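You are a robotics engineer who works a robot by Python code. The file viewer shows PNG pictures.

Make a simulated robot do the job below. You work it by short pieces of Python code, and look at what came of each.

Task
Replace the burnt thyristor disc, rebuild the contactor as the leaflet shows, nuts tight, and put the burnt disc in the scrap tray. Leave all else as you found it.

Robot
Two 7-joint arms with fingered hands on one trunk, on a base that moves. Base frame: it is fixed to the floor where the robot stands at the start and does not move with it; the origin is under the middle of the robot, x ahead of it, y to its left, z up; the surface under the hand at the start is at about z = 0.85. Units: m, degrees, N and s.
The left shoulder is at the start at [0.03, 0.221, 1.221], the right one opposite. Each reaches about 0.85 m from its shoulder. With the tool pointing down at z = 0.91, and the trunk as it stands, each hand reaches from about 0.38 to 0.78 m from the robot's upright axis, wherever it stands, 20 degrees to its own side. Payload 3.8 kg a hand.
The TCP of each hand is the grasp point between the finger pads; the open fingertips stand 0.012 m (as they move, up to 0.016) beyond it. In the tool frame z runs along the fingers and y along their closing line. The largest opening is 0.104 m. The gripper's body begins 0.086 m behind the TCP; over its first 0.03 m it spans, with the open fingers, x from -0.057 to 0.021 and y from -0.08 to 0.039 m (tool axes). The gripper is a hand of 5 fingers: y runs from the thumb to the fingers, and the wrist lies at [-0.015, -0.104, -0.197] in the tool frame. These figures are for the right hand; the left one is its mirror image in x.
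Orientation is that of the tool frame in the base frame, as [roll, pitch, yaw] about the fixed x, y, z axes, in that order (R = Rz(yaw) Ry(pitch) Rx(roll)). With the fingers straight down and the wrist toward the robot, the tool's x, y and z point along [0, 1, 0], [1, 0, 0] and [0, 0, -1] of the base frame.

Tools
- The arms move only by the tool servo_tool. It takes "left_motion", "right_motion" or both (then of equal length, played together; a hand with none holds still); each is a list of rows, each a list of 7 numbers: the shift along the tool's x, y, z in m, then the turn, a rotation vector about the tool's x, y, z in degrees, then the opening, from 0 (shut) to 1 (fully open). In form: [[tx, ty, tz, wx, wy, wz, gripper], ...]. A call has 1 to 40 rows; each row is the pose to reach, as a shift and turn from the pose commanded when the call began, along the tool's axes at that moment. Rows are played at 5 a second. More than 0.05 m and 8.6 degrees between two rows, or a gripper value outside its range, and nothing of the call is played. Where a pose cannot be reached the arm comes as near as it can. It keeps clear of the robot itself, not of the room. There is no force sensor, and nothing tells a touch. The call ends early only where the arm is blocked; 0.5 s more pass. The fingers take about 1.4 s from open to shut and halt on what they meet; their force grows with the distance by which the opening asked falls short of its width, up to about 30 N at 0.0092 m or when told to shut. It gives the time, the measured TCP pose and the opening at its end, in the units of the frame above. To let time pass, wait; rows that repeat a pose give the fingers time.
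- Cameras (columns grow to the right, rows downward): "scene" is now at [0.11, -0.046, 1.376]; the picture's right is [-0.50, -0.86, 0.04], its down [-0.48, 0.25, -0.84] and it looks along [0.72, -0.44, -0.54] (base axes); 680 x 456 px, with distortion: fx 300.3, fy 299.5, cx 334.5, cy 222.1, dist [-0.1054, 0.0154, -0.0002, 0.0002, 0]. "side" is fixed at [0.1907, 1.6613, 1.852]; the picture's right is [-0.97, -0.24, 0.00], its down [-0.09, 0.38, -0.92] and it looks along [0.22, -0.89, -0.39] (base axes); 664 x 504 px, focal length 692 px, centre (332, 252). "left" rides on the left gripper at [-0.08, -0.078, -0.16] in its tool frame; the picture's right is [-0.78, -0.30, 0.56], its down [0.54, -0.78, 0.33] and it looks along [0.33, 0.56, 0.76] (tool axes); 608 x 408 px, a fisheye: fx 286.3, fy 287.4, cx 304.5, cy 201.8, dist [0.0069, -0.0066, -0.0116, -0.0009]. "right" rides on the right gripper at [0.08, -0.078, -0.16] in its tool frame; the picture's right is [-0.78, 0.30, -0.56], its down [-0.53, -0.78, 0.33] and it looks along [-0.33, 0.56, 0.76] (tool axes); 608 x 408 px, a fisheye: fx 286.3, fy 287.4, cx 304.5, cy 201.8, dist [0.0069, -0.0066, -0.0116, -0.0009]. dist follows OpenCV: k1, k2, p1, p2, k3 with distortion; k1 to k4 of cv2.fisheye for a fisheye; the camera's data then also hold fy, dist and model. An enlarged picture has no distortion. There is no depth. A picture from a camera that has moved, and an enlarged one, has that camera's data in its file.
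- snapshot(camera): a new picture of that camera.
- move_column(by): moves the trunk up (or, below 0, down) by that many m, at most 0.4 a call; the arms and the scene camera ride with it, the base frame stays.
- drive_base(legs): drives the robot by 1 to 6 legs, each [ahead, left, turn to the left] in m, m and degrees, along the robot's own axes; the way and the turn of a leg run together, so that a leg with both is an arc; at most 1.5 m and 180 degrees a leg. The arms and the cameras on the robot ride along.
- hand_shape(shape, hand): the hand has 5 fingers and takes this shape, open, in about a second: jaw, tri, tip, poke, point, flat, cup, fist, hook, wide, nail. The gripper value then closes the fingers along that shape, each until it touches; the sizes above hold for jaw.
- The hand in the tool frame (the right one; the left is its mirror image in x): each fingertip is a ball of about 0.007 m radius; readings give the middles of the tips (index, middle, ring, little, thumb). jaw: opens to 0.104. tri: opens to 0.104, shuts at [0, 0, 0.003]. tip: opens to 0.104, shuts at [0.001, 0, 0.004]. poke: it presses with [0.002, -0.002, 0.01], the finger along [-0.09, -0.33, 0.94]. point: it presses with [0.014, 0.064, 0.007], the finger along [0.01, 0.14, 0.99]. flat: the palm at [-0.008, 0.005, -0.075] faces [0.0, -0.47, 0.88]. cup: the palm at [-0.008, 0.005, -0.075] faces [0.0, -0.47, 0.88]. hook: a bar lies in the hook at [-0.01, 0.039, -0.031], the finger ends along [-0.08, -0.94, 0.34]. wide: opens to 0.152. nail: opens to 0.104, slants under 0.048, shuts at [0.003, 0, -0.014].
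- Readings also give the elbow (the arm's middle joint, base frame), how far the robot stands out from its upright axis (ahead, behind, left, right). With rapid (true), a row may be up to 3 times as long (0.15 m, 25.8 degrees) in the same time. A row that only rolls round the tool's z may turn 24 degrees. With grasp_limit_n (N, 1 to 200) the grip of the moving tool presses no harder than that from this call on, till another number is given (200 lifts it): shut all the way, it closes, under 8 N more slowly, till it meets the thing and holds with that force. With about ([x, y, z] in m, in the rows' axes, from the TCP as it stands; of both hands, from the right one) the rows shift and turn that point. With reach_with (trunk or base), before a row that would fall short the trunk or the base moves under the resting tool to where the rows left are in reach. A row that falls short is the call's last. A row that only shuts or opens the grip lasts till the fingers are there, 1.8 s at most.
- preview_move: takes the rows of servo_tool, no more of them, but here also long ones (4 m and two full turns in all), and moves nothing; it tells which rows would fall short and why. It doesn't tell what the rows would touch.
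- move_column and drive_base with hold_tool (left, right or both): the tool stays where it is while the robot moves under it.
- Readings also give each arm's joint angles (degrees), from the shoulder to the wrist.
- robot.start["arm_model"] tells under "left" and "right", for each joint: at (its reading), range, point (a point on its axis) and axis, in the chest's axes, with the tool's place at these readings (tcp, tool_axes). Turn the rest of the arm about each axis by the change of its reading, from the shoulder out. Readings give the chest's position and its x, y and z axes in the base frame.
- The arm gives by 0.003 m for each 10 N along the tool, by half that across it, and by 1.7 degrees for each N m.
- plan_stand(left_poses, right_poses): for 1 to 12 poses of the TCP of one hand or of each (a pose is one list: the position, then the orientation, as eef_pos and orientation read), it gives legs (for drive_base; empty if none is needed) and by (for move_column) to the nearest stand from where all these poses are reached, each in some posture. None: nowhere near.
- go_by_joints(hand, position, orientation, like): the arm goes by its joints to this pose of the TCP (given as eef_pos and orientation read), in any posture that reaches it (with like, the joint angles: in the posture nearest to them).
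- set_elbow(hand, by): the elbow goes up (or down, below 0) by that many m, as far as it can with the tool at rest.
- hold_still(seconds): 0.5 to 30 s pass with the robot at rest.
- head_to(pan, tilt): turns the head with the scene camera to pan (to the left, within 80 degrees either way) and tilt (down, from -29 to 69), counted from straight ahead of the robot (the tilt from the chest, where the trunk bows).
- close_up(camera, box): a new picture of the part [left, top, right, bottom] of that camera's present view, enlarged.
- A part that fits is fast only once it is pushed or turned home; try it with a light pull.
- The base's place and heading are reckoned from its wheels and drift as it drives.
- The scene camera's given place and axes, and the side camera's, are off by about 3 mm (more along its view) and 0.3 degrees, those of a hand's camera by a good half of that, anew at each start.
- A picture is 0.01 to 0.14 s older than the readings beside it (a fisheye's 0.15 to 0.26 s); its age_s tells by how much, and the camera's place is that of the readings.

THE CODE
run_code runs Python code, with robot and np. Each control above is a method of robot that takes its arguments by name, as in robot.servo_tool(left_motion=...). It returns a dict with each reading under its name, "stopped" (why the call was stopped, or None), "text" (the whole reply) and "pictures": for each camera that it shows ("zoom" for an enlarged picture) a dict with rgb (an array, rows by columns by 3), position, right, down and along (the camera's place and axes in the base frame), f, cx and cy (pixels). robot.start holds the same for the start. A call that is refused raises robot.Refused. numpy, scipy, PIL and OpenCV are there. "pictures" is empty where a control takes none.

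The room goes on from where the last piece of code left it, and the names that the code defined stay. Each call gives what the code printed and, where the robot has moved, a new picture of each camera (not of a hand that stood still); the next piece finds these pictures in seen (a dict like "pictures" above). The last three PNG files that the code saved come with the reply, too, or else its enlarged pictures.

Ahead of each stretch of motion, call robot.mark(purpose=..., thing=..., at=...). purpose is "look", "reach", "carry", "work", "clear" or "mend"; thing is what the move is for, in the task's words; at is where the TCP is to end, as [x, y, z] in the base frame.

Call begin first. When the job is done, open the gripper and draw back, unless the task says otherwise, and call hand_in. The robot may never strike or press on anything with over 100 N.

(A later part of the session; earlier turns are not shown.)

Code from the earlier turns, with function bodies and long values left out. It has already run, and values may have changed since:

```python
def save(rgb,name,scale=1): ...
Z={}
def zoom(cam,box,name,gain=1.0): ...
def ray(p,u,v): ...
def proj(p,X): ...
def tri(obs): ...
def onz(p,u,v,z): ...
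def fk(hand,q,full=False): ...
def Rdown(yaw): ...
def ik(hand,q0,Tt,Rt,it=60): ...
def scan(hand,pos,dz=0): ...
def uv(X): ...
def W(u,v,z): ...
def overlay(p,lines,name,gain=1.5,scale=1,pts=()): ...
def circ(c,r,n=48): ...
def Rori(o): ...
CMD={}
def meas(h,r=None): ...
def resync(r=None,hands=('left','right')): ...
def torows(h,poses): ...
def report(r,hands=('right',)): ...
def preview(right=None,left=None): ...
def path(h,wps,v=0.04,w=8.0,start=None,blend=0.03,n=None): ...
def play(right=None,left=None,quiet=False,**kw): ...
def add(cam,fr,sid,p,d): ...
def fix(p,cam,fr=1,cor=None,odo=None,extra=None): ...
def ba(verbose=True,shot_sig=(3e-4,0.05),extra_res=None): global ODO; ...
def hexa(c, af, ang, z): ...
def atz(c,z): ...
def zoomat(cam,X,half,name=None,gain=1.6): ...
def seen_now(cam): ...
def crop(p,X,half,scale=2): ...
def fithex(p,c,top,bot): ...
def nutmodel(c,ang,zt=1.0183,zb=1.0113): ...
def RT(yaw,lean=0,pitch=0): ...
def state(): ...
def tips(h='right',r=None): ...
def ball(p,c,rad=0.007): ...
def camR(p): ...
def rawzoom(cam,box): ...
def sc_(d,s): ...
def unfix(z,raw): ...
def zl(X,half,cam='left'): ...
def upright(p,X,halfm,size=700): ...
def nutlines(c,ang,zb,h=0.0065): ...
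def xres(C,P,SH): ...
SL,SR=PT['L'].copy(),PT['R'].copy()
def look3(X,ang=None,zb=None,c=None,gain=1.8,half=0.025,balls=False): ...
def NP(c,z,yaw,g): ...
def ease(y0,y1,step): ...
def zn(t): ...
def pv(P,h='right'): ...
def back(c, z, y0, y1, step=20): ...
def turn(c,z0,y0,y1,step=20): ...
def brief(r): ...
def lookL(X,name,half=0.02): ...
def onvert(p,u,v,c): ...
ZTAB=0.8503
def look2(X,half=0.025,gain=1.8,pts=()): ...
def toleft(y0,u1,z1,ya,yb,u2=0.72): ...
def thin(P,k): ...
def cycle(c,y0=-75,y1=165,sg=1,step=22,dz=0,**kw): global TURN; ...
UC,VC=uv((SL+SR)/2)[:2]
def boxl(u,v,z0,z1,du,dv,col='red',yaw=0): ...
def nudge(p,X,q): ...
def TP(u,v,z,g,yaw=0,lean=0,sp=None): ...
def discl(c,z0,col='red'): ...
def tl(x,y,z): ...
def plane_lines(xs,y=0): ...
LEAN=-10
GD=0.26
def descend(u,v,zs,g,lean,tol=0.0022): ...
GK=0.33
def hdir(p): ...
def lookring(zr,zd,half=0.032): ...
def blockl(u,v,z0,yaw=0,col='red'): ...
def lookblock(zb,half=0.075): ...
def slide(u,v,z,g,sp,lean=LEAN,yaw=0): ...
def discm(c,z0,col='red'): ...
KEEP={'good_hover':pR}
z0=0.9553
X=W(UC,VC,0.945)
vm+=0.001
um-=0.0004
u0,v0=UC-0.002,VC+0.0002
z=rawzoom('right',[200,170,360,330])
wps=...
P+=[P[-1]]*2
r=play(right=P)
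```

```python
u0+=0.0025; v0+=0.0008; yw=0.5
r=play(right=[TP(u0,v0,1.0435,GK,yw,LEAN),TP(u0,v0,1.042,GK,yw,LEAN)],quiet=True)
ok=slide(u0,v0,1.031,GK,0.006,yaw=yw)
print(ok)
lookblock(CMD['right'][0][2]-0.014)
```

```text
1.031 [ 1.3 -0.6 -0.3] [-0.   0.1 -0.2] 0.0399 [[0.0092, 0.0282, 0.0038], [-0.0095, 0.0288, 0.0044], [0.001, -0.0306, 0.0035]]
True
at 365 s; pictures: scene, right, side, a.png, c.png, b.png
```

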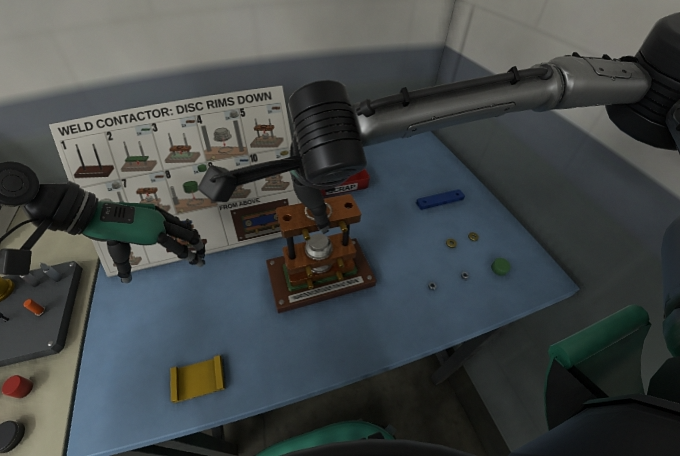

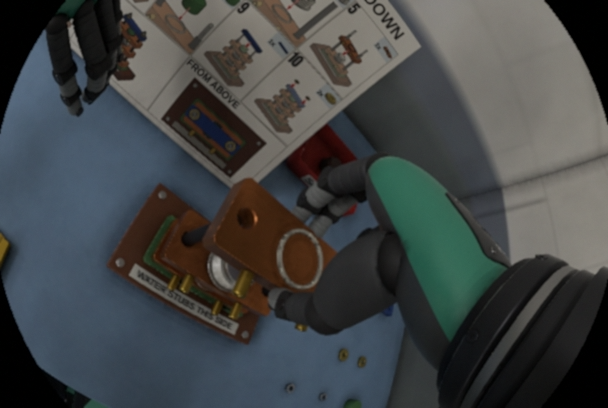

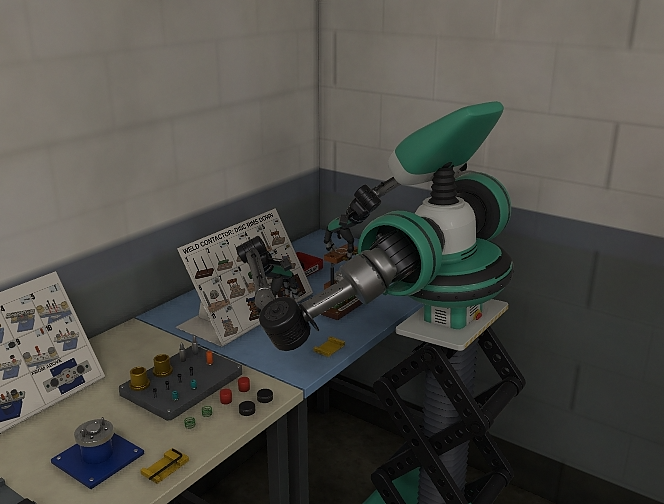

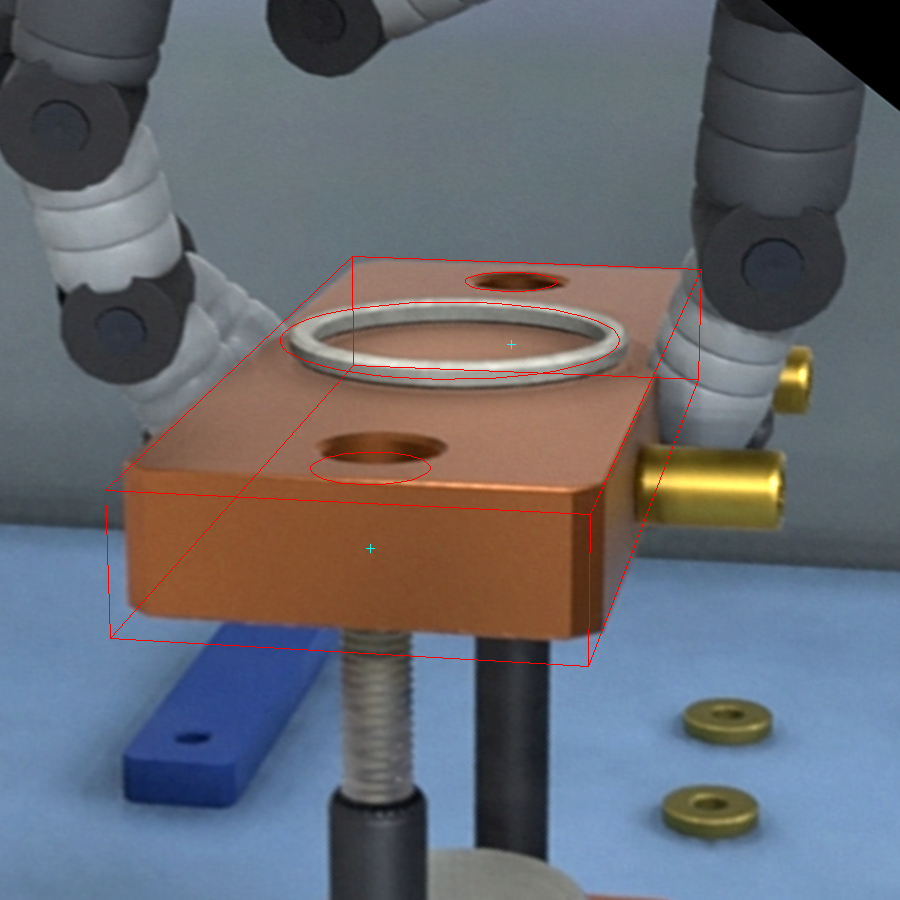

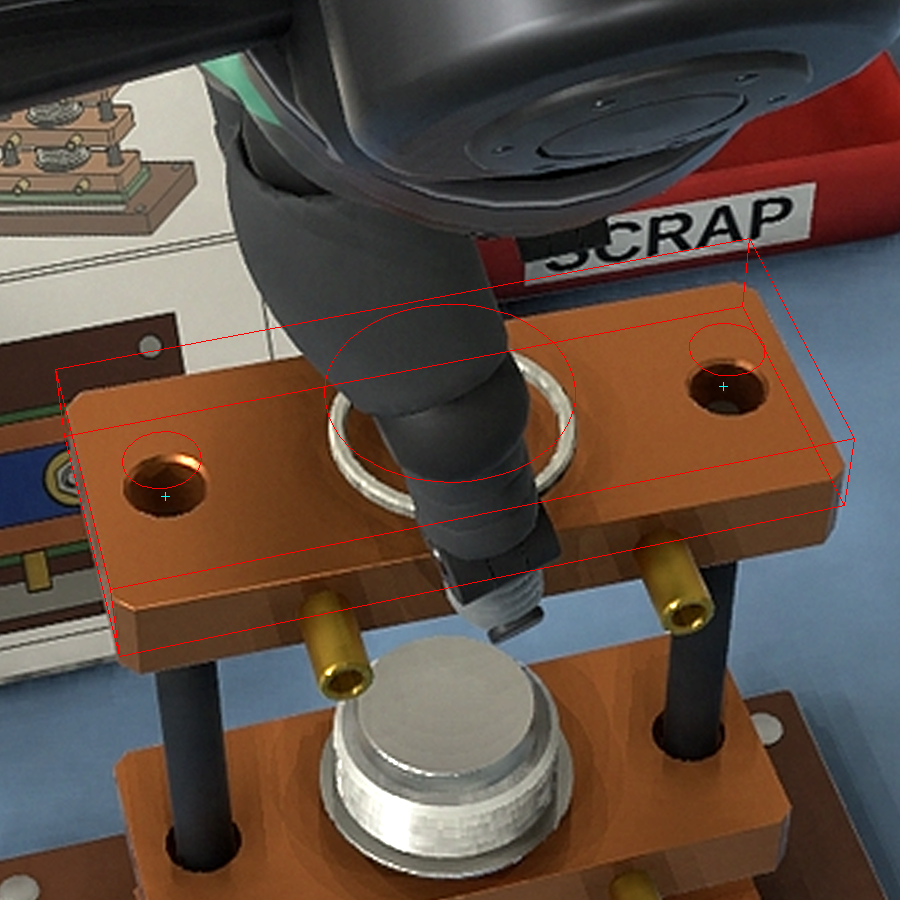

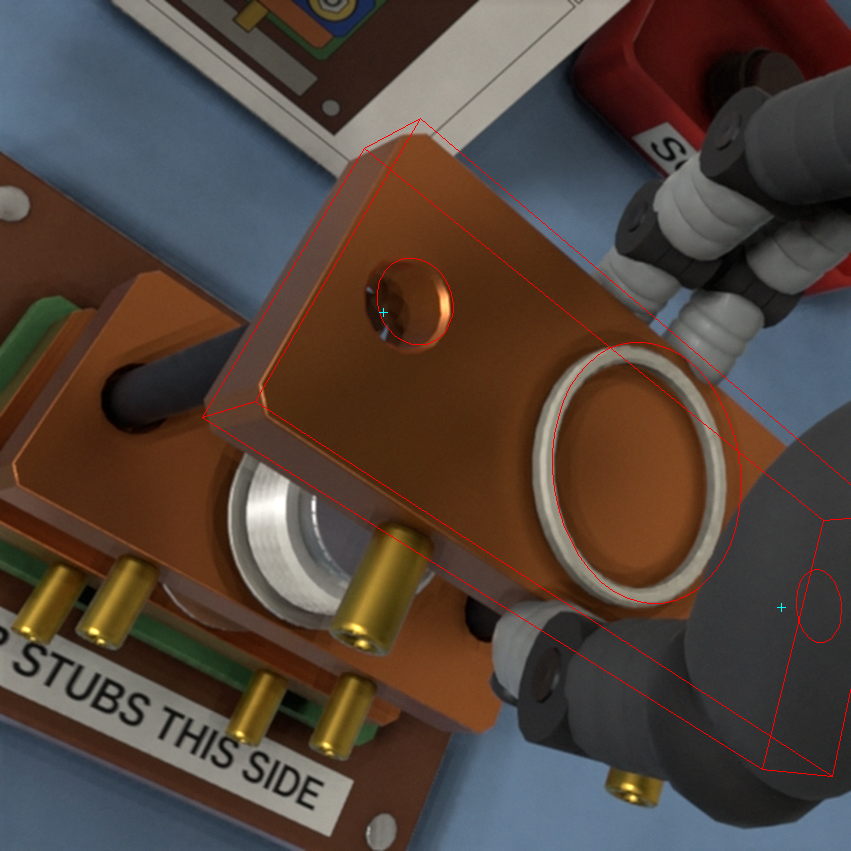

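```python
u0+=0.0005
ok=slide(u0,v0,1.003,GK,0.008,yaw=yw)
if ok:
    P=path('right',[TP(u0,v0,0.983,GK,yw,LEAN,0.012),TP(u0,v0,0.9752,GK,yw,LEAN,0.005)]); P+=[P[-1]]
    r=play(right=P)
lookblock(0.963)
```

```text
1.003 [ 0.1 -1.  -0.5] [-0.   0.  -0.1] 0.0399 [[0.0092, 0.0282, 0.0038], [-0.0095, 0.0288, 0.0044], [0.001, -0.0306, 0.0035]]
t 367.9 stopped None out [0.501, 0.367, 0.515, 0.467]
right uvz [0.6785 0.0112 0.9773] err mm [1.544  0.6312 2.1   ] rot err [-0.1  -0.    0.01] w 0.0402 q [103.3, 44.5, -109.4, 130.6, 48.7, -83.4, 88.2] elbow [ 0.5152 -0.2856  1.2554]
at 368 s; pictures: scene, right, side, a.png, c.png, b.png
```

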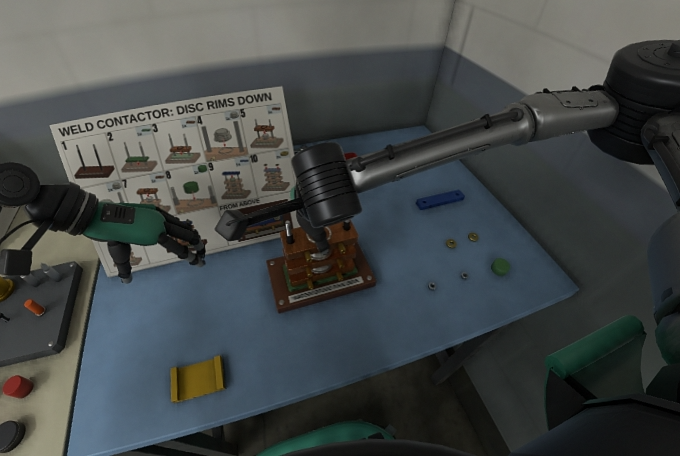

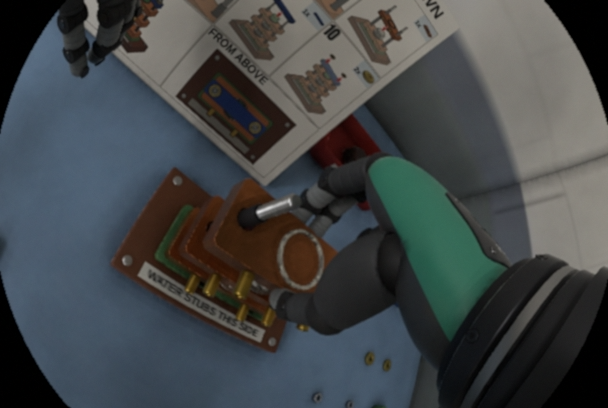

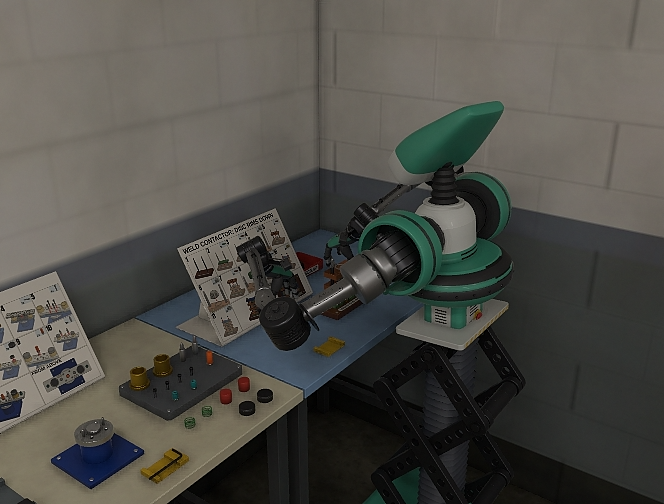

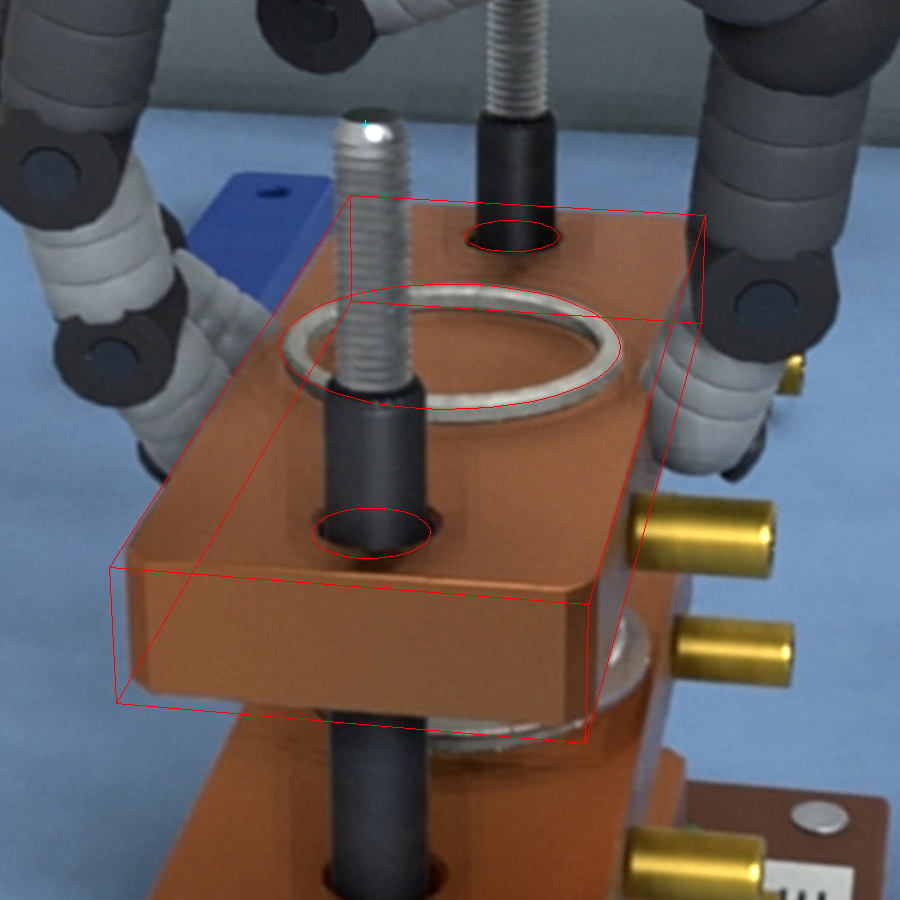

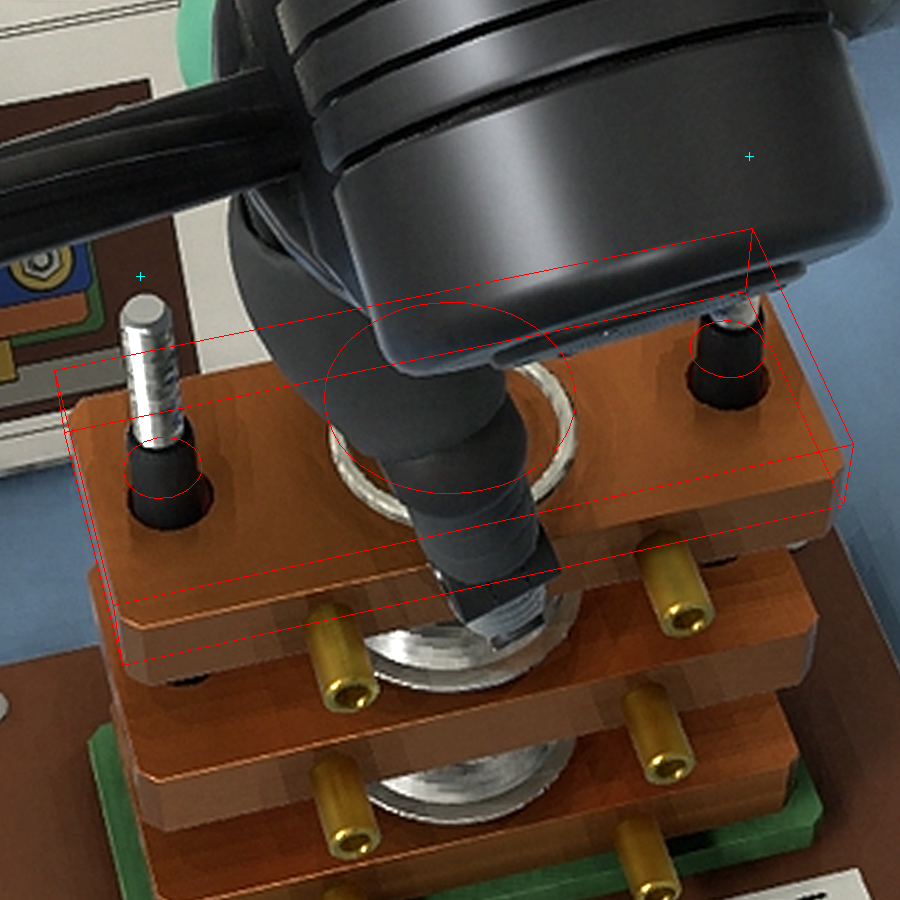

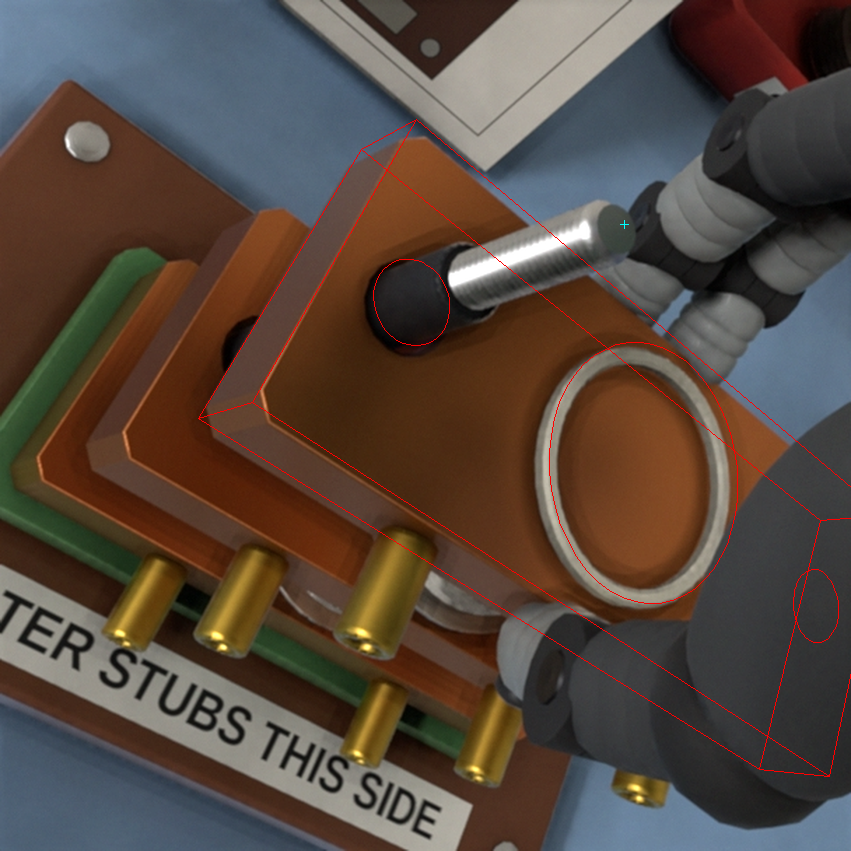

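```python
z0=0.9752
robot.mark(purpose='clear',thing='top copper block',at=[float(x) for x in W(u0,v0,1.04)])
us,vs=0.5755,-0.3475
P=[TP(u0,v0,z0+0.0005,0.48,yw,LEAN),TP(u0,v0,z0+0.001,0.62,yw,LEAN)]
P+=path('right',[TP(u0,v0,1.0,0.62,0,LEAN,0.02),TP(u0+0.002,v0,1.035,0.62,0,LEAN,0.03)],start=P[-1])
wps=[TP(0.69,-0.02,1.05,0.6,0,LEAN,0.03),TP(0.715,-0.10,1.045,0.56,0,-8),TP(0.70,-0.20,0.95,0.52,0,-4),TP(0.60,-0.325,0.915,0.5,0,0),TP(us,vs,0.895,0.5,0,0,0.025),TP(us,vs,0.884,0.5,0,0,0.012)]
P2=path('right',wps,start=P[-1]); P2+=[P2[-1]]
print(len(P+P2),pv(P+P2))
r=play(right=P,quiet=True)
robot.mark(purpose='reach',thing='green spacer',at=[float(x) for x in W(us,vs,0.864)])
r=play(right=P2)
def spm(c,z0,col='red'): return [(circ(atz(c,z0+h),0.01675),col) for h in (0,0.018)]
X=W(us+0.001,vs,0.86)
z=zoomat('right',X,70); Z['b']=z; overlay(z,spm(X,ZTAB),'b.png',1.6,scale=1.4)
X=W(UC,VC,0.975)
z=upright(zl(X,90),X,0.055,800); Z['a']=z; overlay(z,blockl(UC,VC,0.963),'a.png',1.8,pts=[SL,SR])
z=upright(zl(W(UC,VC,0.95),70,'scene'),W(UC,VC,0.95),0.08,800); Z['c']=z; overlay(z,[],'c.png',1.8)
```

```text
22 every row is in reach
t 374.2 stopped None out [0.501, 0.367, 0.515, 0.549]
right uvz [ 0.5762 -0.3493  0.8826] err mm [ 0.7382 -1.8056 -1.4   ] rot err [-0.1   0.1  -0.09] w 0.0525 q [94.3, 119.3, -117.4, 122.4, 67.7, -30.9, 10.6] elbow [ 0.1714 -0.3681  1.2137]
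at 374 s; pictures: scene, right, side, b.png, a.png, c.png
```

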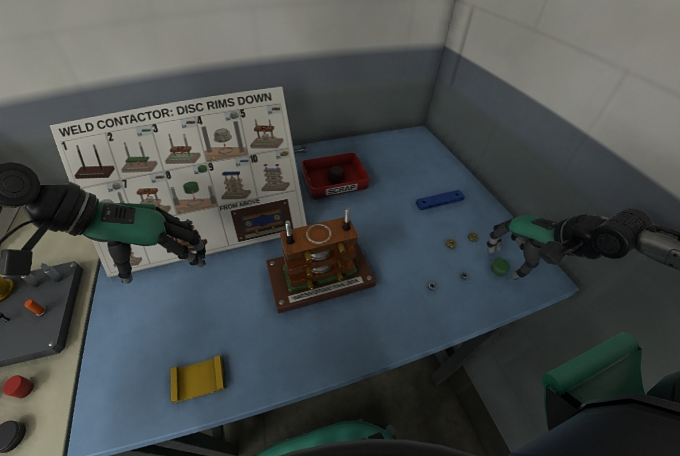

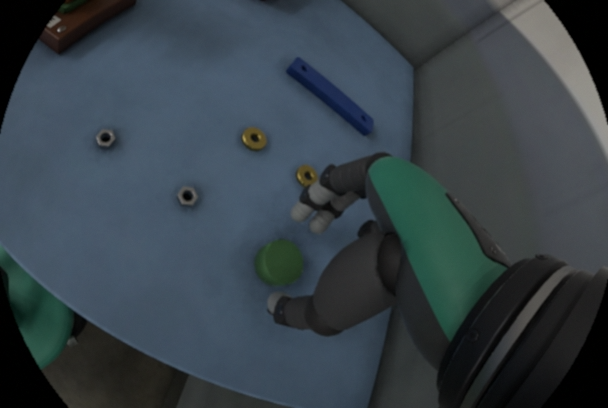

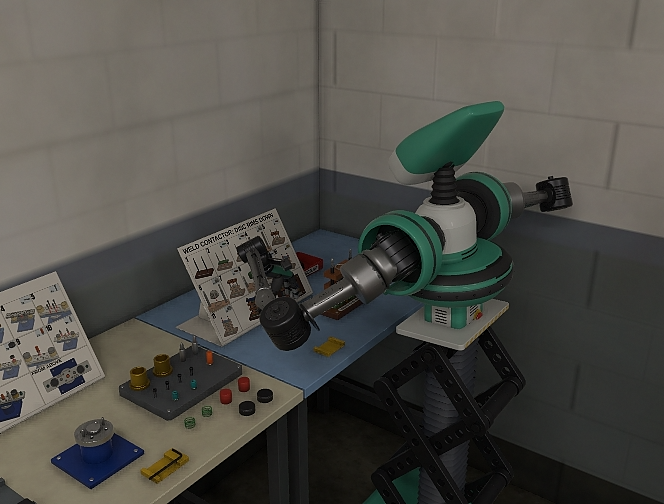

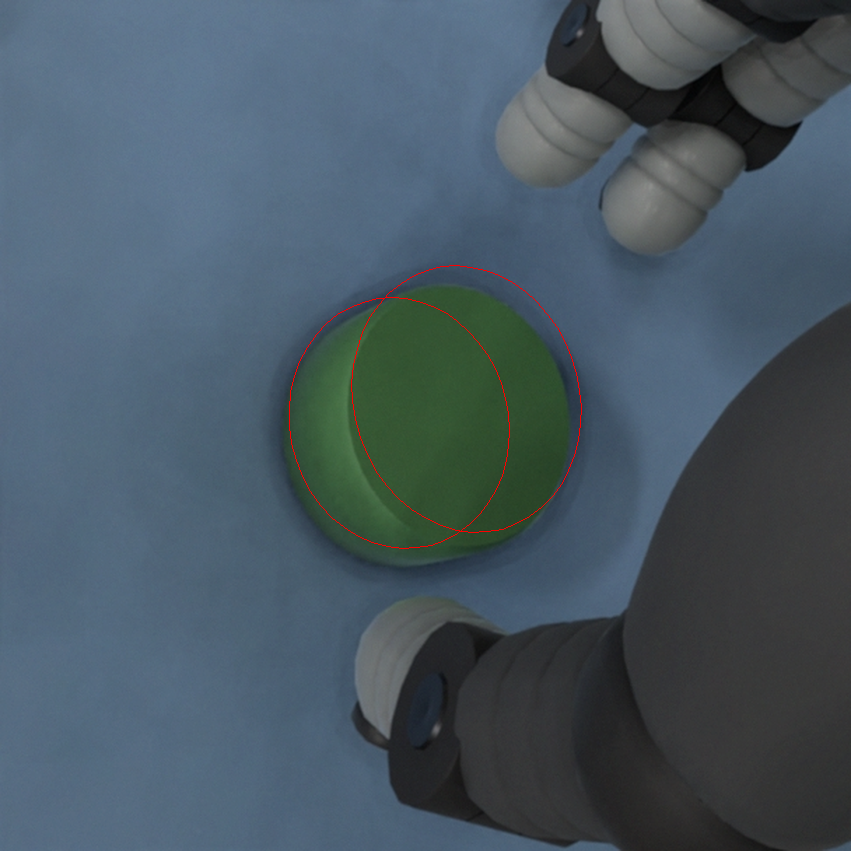

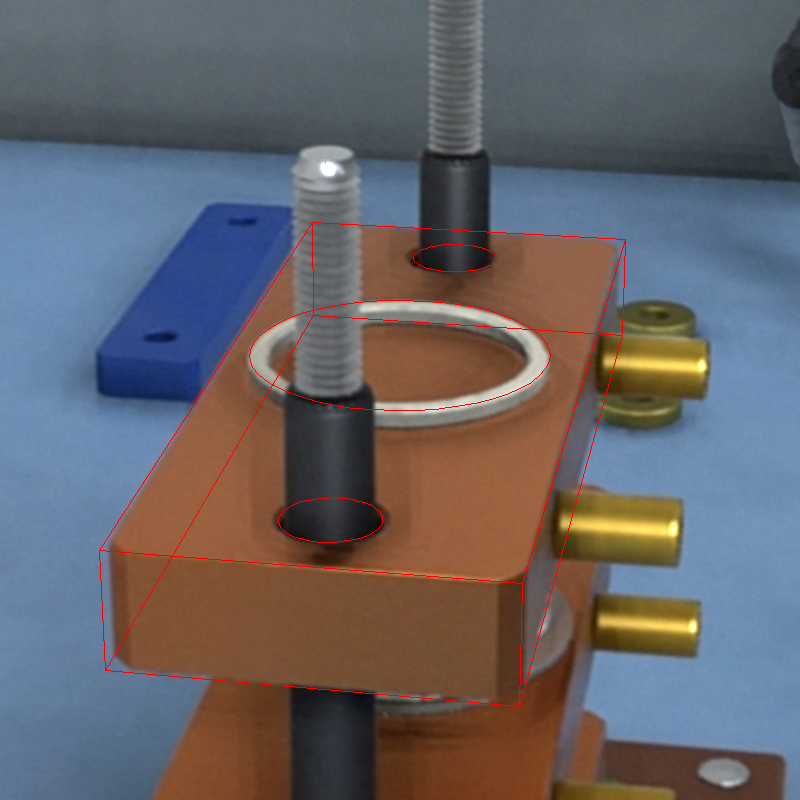

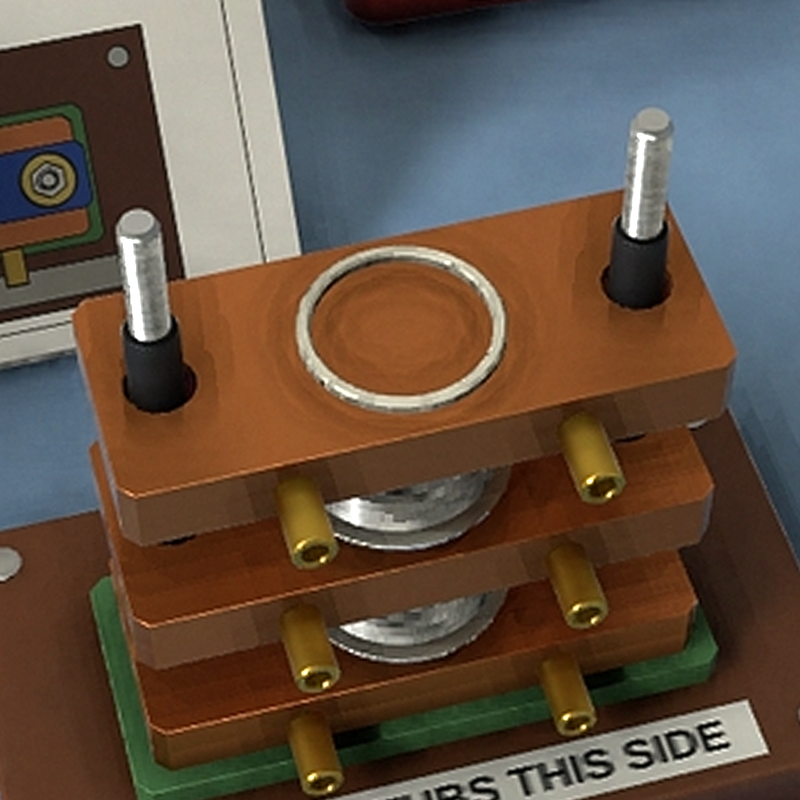

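```python
pR=seen_now('right')
for nm,X in (('nutR',W(0.586,-0.19,0.854)),('nutL',W(0.586,-0.265,0.854)),('washL',W(0.666,-0.285,0.852)),('washR',W(0.666,-0.345,0.852))):
    KEEP[nm]=zoomat('right',X,28)
us,vs=0.5735,-0.3467; zs=ZTAB+0.0142; GS=0.18
r=play(right=[TP(us,vs,0.876,0.49),TP(us,vs,0.868,0.47),TP(us,vs,zs,0.46)])
u0,v0=UC-0.002,VC
robot.mark(purpose='carry',thing='green spacer',at=[float(x) for x in W(u0,v0,0.993)])
r=play(right=[TP(us,vs,zs,0.36),TP(us,vs,zs,GS),TP(us,vs,zs,GS)],grasp_limit_n=18)
print(r['right_fingertips'])
z=rawzoom('right',[240,195,360,315]); save(np.clip(z['rgb']*1.6,0,255),'b.png')
wps=[TP(us,vs,0.885,GS,0,0,0.015),TP(0.63,-0.29,0.91,GS),TP(0.715,-0.19,0.945,GS),TP(0.72,-0.10,1.045,GS),TP(UC+0.012,VC-0.02,1.052,GS,0,0,0.03),TP(u0,v0,1.04,GS,0,0,0.02),TP(u0,v0,1.0,GS,0,0,0.014)]
P=path('right',wps); P+=[P[-1]]*2; print(len(P),pv(P))
```

```text
t 375.2 stopped None out [0.501, 0.367, 0.515, 0.553]
right uvz [ 0.5752 -0.3467  0.8648] err mm [1.7322 0.0093 0.3   ] rot err [-0.1   0.1  -0.19] w 0.0468 q [96.1, 117.8, -122.3, 120.7, 64.1, -28.5, 12.8] elbow [ 0.1738 -0.3671  1.2103]
t 377.1 stopped None out [0.501, 0.367, 0.515, 0.553]
right uvz [ 0.5749 -0.3467  0.8649] err mm [ 1.417  -0.0164  0.4   ] rot err [-0.1   0.   -0.19] w 0.0279 q [96.1, 117.9, -122.3, 120.7, 64.0, -28.5, 12.8] elbow [ 0.1738 -0.3671  1.2103]
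[[0.0084, 0.0192, 0.0039], [-0.0084, 0.0212, 0.0027], [-0.0248, -0.007, -0.0622], [-0.0354, -0.0075, -0.0674], [0.0001, -0.0216, 0.0027]]
21 every row is in reach
at 377 s; pictures: scene, right, side, b.png
```

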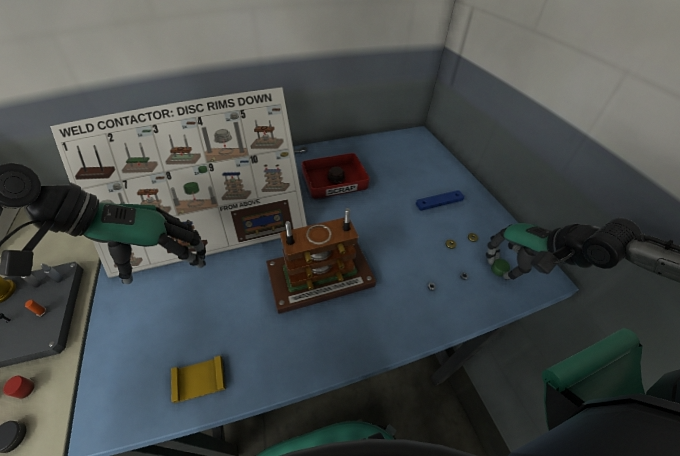

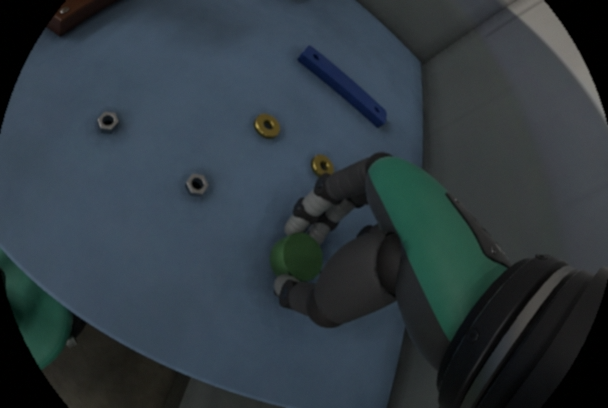

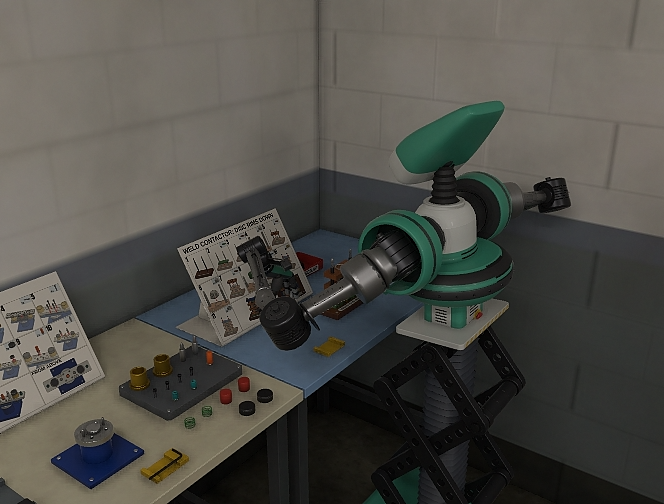

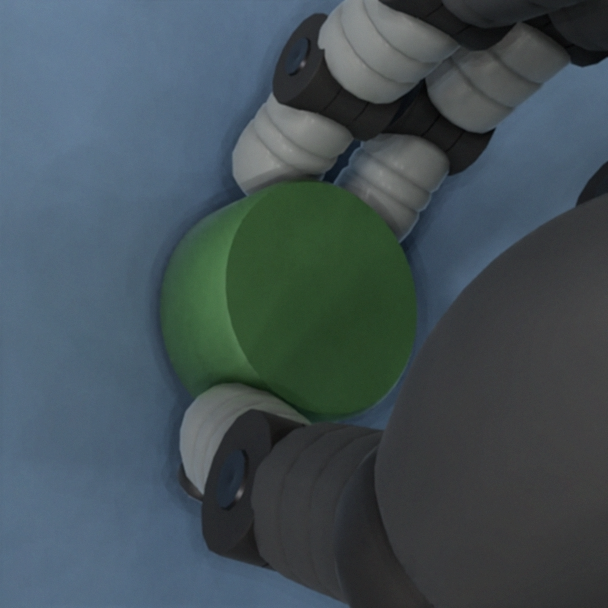

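```python
for nm,X in (('nutR2',W(0.586,-0.19,0.854)),('nutL2',W(0.586,-0.265,0.854)),('washL2',W(0.666,-0.285,0.852)),('washR2',W(0.666,-0.345,0.852))):
    KEEP[nm]=zoomat('right',X,28)
r=play(right=P)
def lookring2(zr,zd,half=0.032):
    X=W(UC,VC,zr+0.0045); ring=[(circ(atz(X,zr),0.0205),'lime'),(circ(atz(X,zr+0.003),0.0205),'lime')]
    z=upright(zl(X,36,'scene'),X,half,800); Z['c']=z; overlay(z,ring,'c.png',1.8)
    z=upright(zl(X,48),X,half,800); Z['a']=z; overlay(z,ring,'a.png',1.8)
    z=zoomat('right',X,60); Z['b']=z; overlay(z,ring+spm(X,zd),'b.png',1.6,scale=1.3)
lookring2(0.979,0.9855)
```

```text
t 381.5 stopped None out [0.501, 0.367, 0.516, 0.5]
right uvz [0.6749 0.0089 0.9985] err mm [ 0.9549 -0.6598 -1.5   ] rot err [-0.1   0.   -0.19] w 0.0267 q [108.9, 52.8, -110.5, 134.4, 52.5, -73.9, 89.3] elbow [ 0.4836 -0.3167  1.2679]
at 382 s; pictures: scene, right, side, c.png, a.png, b.png
```

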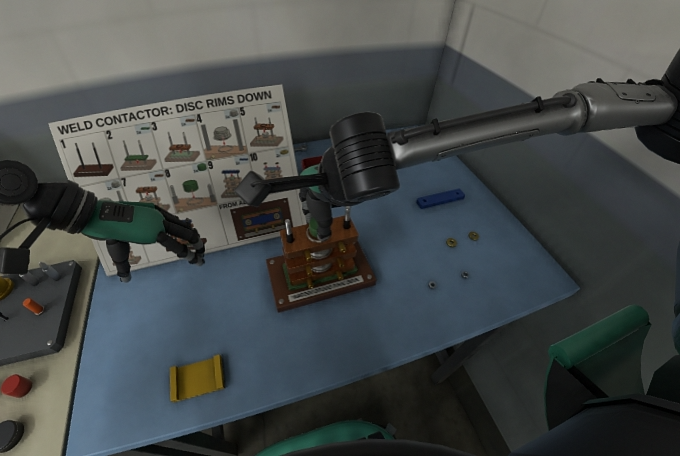

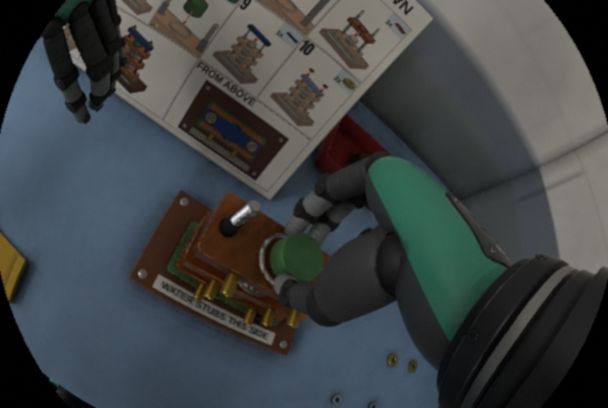

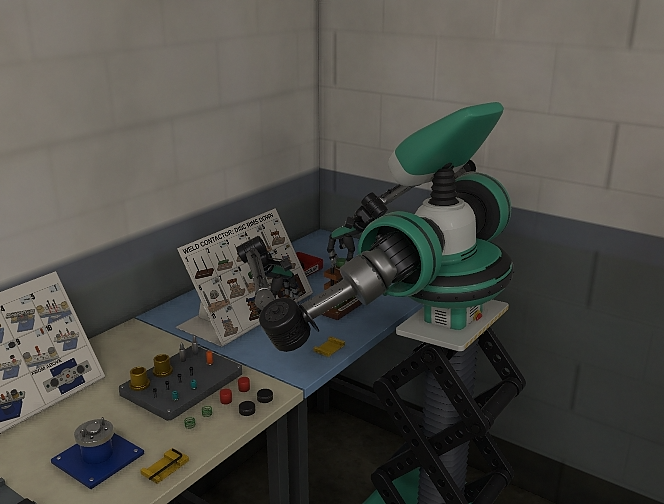

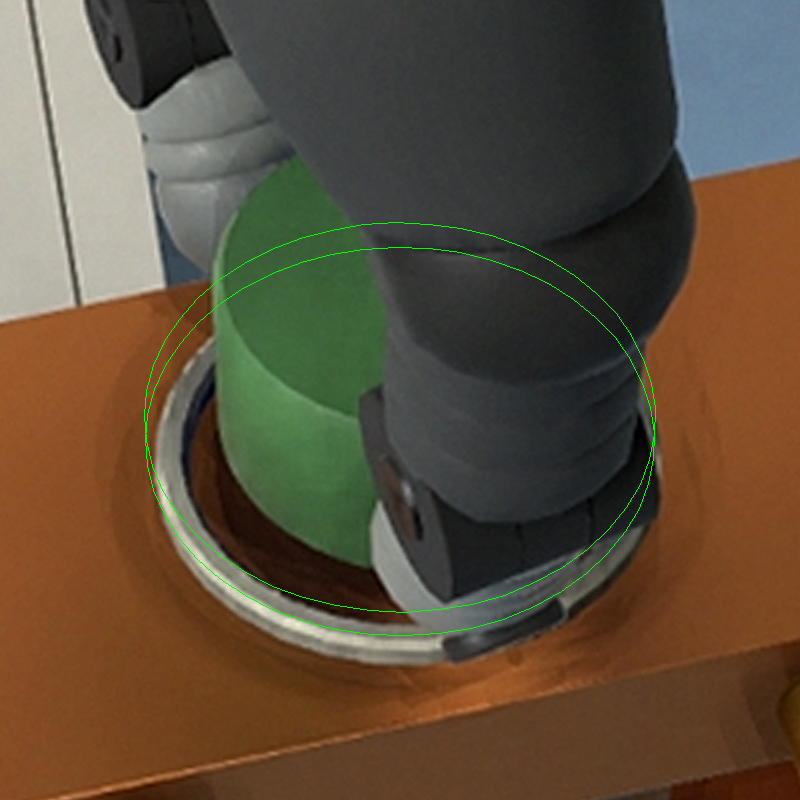

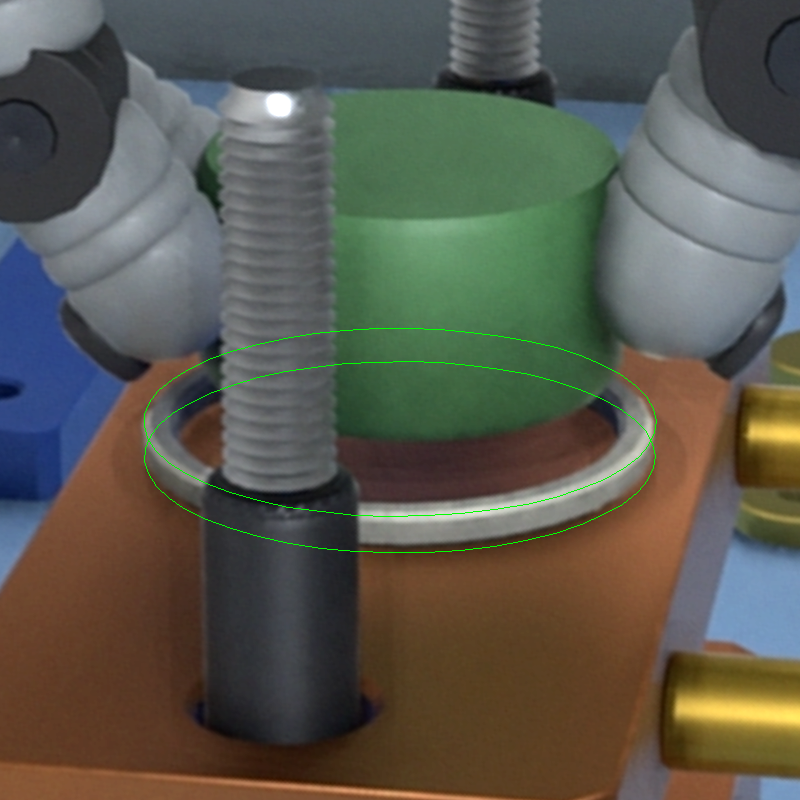

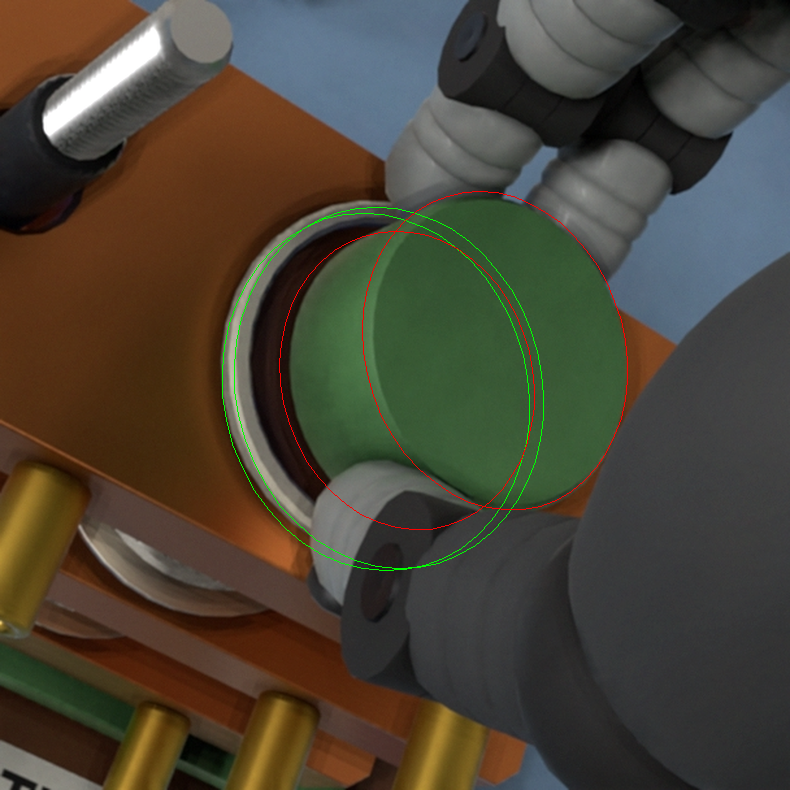

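```python
u0+=0.0006; v0+=0.001
r=play(right=[TP(u0,v0,0.999,GS),TP(u0,v0,0.9975,GS),TP(u0,v0,0.995,GS),TP(u0,v0,0.993,GS),TP(u0,v0,0.993,GS)])
lookring2(0.979,0.979)
```

```text
t 382.8 stopped None out [0.501, 0.367, 0.516, 0.499]
right uvz [0.6747 0.0103 0.9915] err mm [ 0.1738 -0.2151 -1.5   ] rot err [-0.1   0.1  -0.09] w 0.0267 q [108.0, 52.4, -110.9, 134.1, 51.3, -73.6, 89.8] elbow [ 0.4865 -0.3172  1.2637]
at 383 s; pictures: scene, right, side, c.png, a.png, b.png
```

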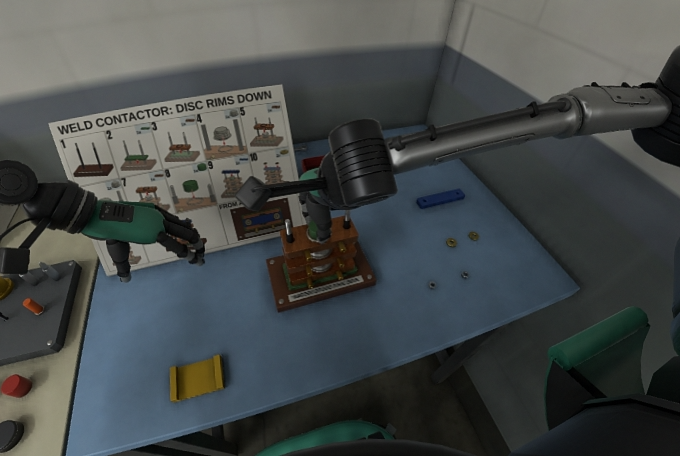

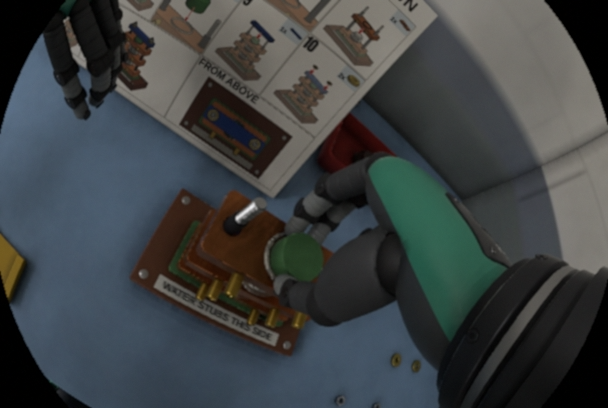

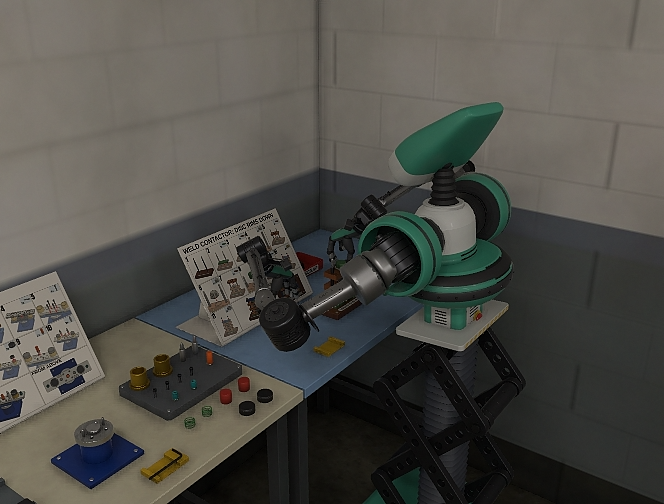

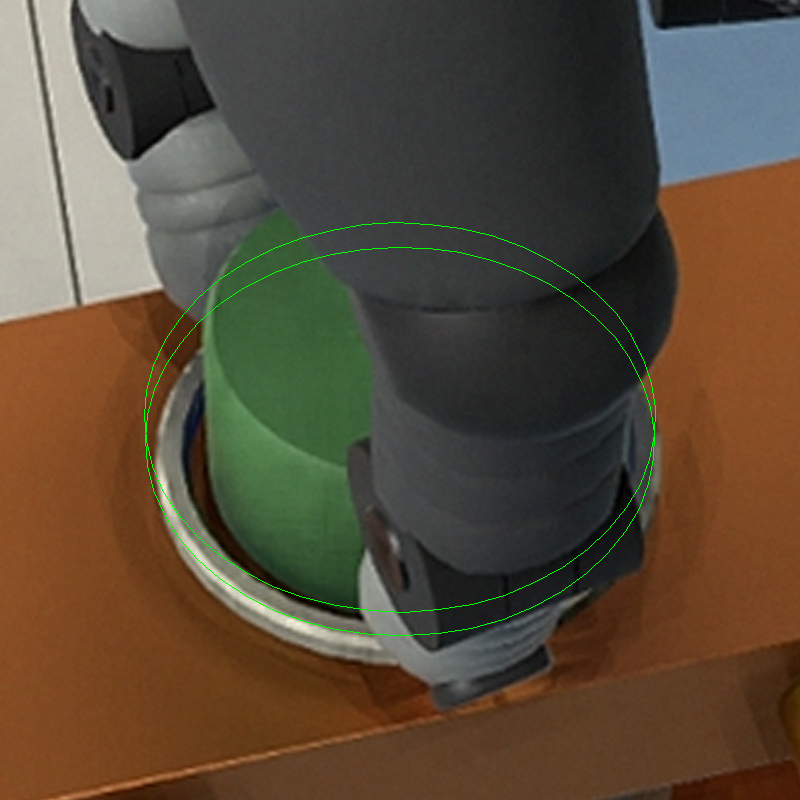

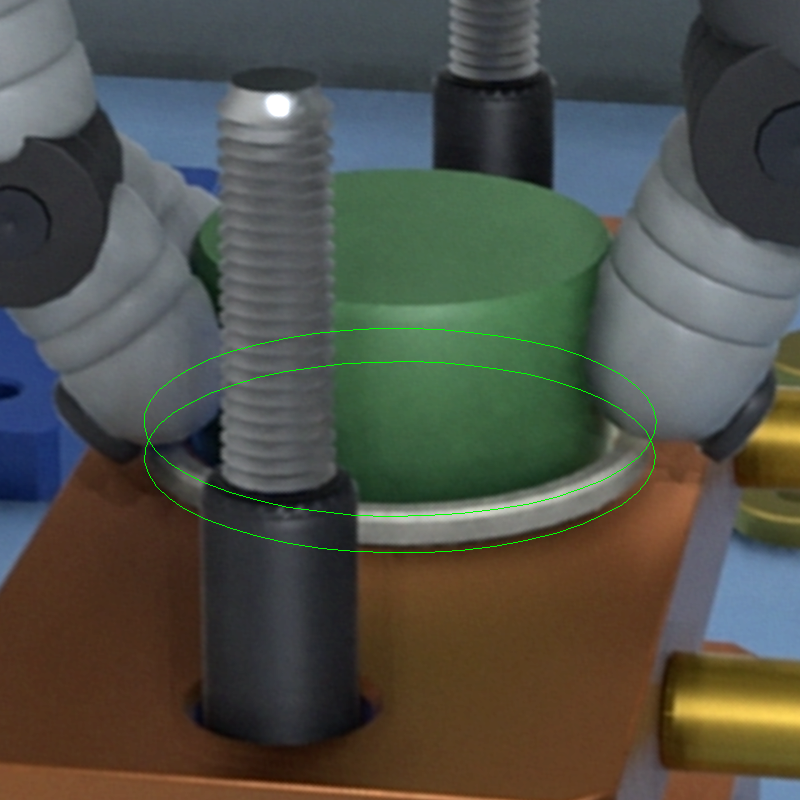

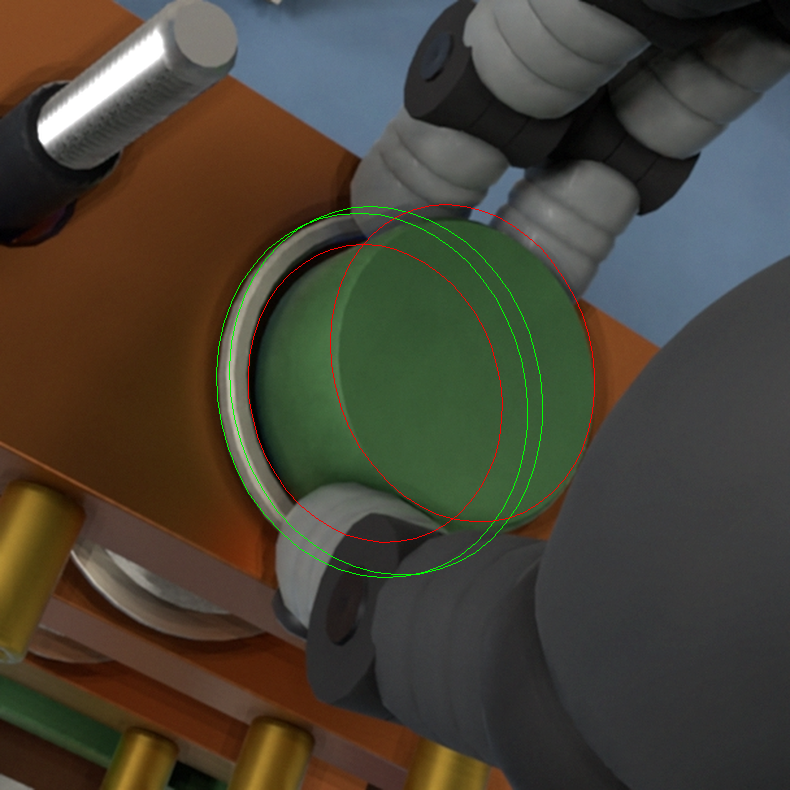

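```python
z0=0.993
robot.mark(purpose='clear',thing='green spacer',at=[float(x) for x in W(u0,v0,1.04)])
ub,vb=0.7918,-0.3355
P=[TP(u0,v0,z0+0.0005,0.33),TP(u0,v0,z0+0.001,0.46)]
P+=path('right',[TP(u0,v0,1.015,0.46,0,0,0.02),TP(u0+0.002,v0,1.037,0.46,0,0,0.03)],start=P[-1])
wps=[TP(0.69,-0.02,1.05,0.46,0,0,0.03),TP(0.73,-0.12,1.04,0.45),TP(0.78,-0.30,0.93,0.44),TP(ub,vb,0.895,0.44,0,0,0.03),TP(ub,vb,0.878,0.44,0,0,0.014)]
P2=path('right',wps,start=P[-1]); P2+=[P2[-1]]
print(len(P+P2),pv(P+P2))
r=play(right=P,quiet=True)
robot.mark(purpose='reach',thing='blue bar',at=[float(x) for x in W(ub,vb,0.8625)])
r=play(right=P2)
def barl(u,v,z0,yaw=0,col='red'):
    L=boxl(u,v,z0,z0+0.012,0.028,0.128,col,yaw); c,s=np.cos(np.radians(yaw)),np.sin(np.radians(yaw))
    return L+[(circ(W(u-s*b,v+c*b,z0+0.012),0.0055),col) for b in (0.048,-0.048)]
X=W(0.7929,-0.336,0.862)
z=zoomat('right',X,110); Z['b']=z; overlay(z,barl(0.7929,-0.336,ZTAB,0.3),'b.png',1.6,scale=1.4)
X=W(UC,VC,0.985)
z=upright(zl(X,60),X,0.04,700); Z['a']=z; overlay(z,spm(X,0.979),'a.png',1.8,pts=[SL,SR])
z=upright(zl(X,50,'scene'),X,0.05,700); Z['c']=z; overlay(z,[],'c.png',1.8)
```

```text
20 every row is in reach
t 388.5 stopped None out [0.598, 0.367, 0.515, 0.555]
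right uvz [ 0.7928 -0.3349  0.8786] err mm [1.0431 0.5898 0.6   ] rot err [-0.1  -0.1  -0.19] w 0.0465 q [95.4, 74.5, -117.8, 85.8, 79.5, -28.0, 19.7] elbow [ 0.3943 -0.3733  1.2172]
at 389 s; pictures: scene, right, side, b.png, a.png, c.png
```

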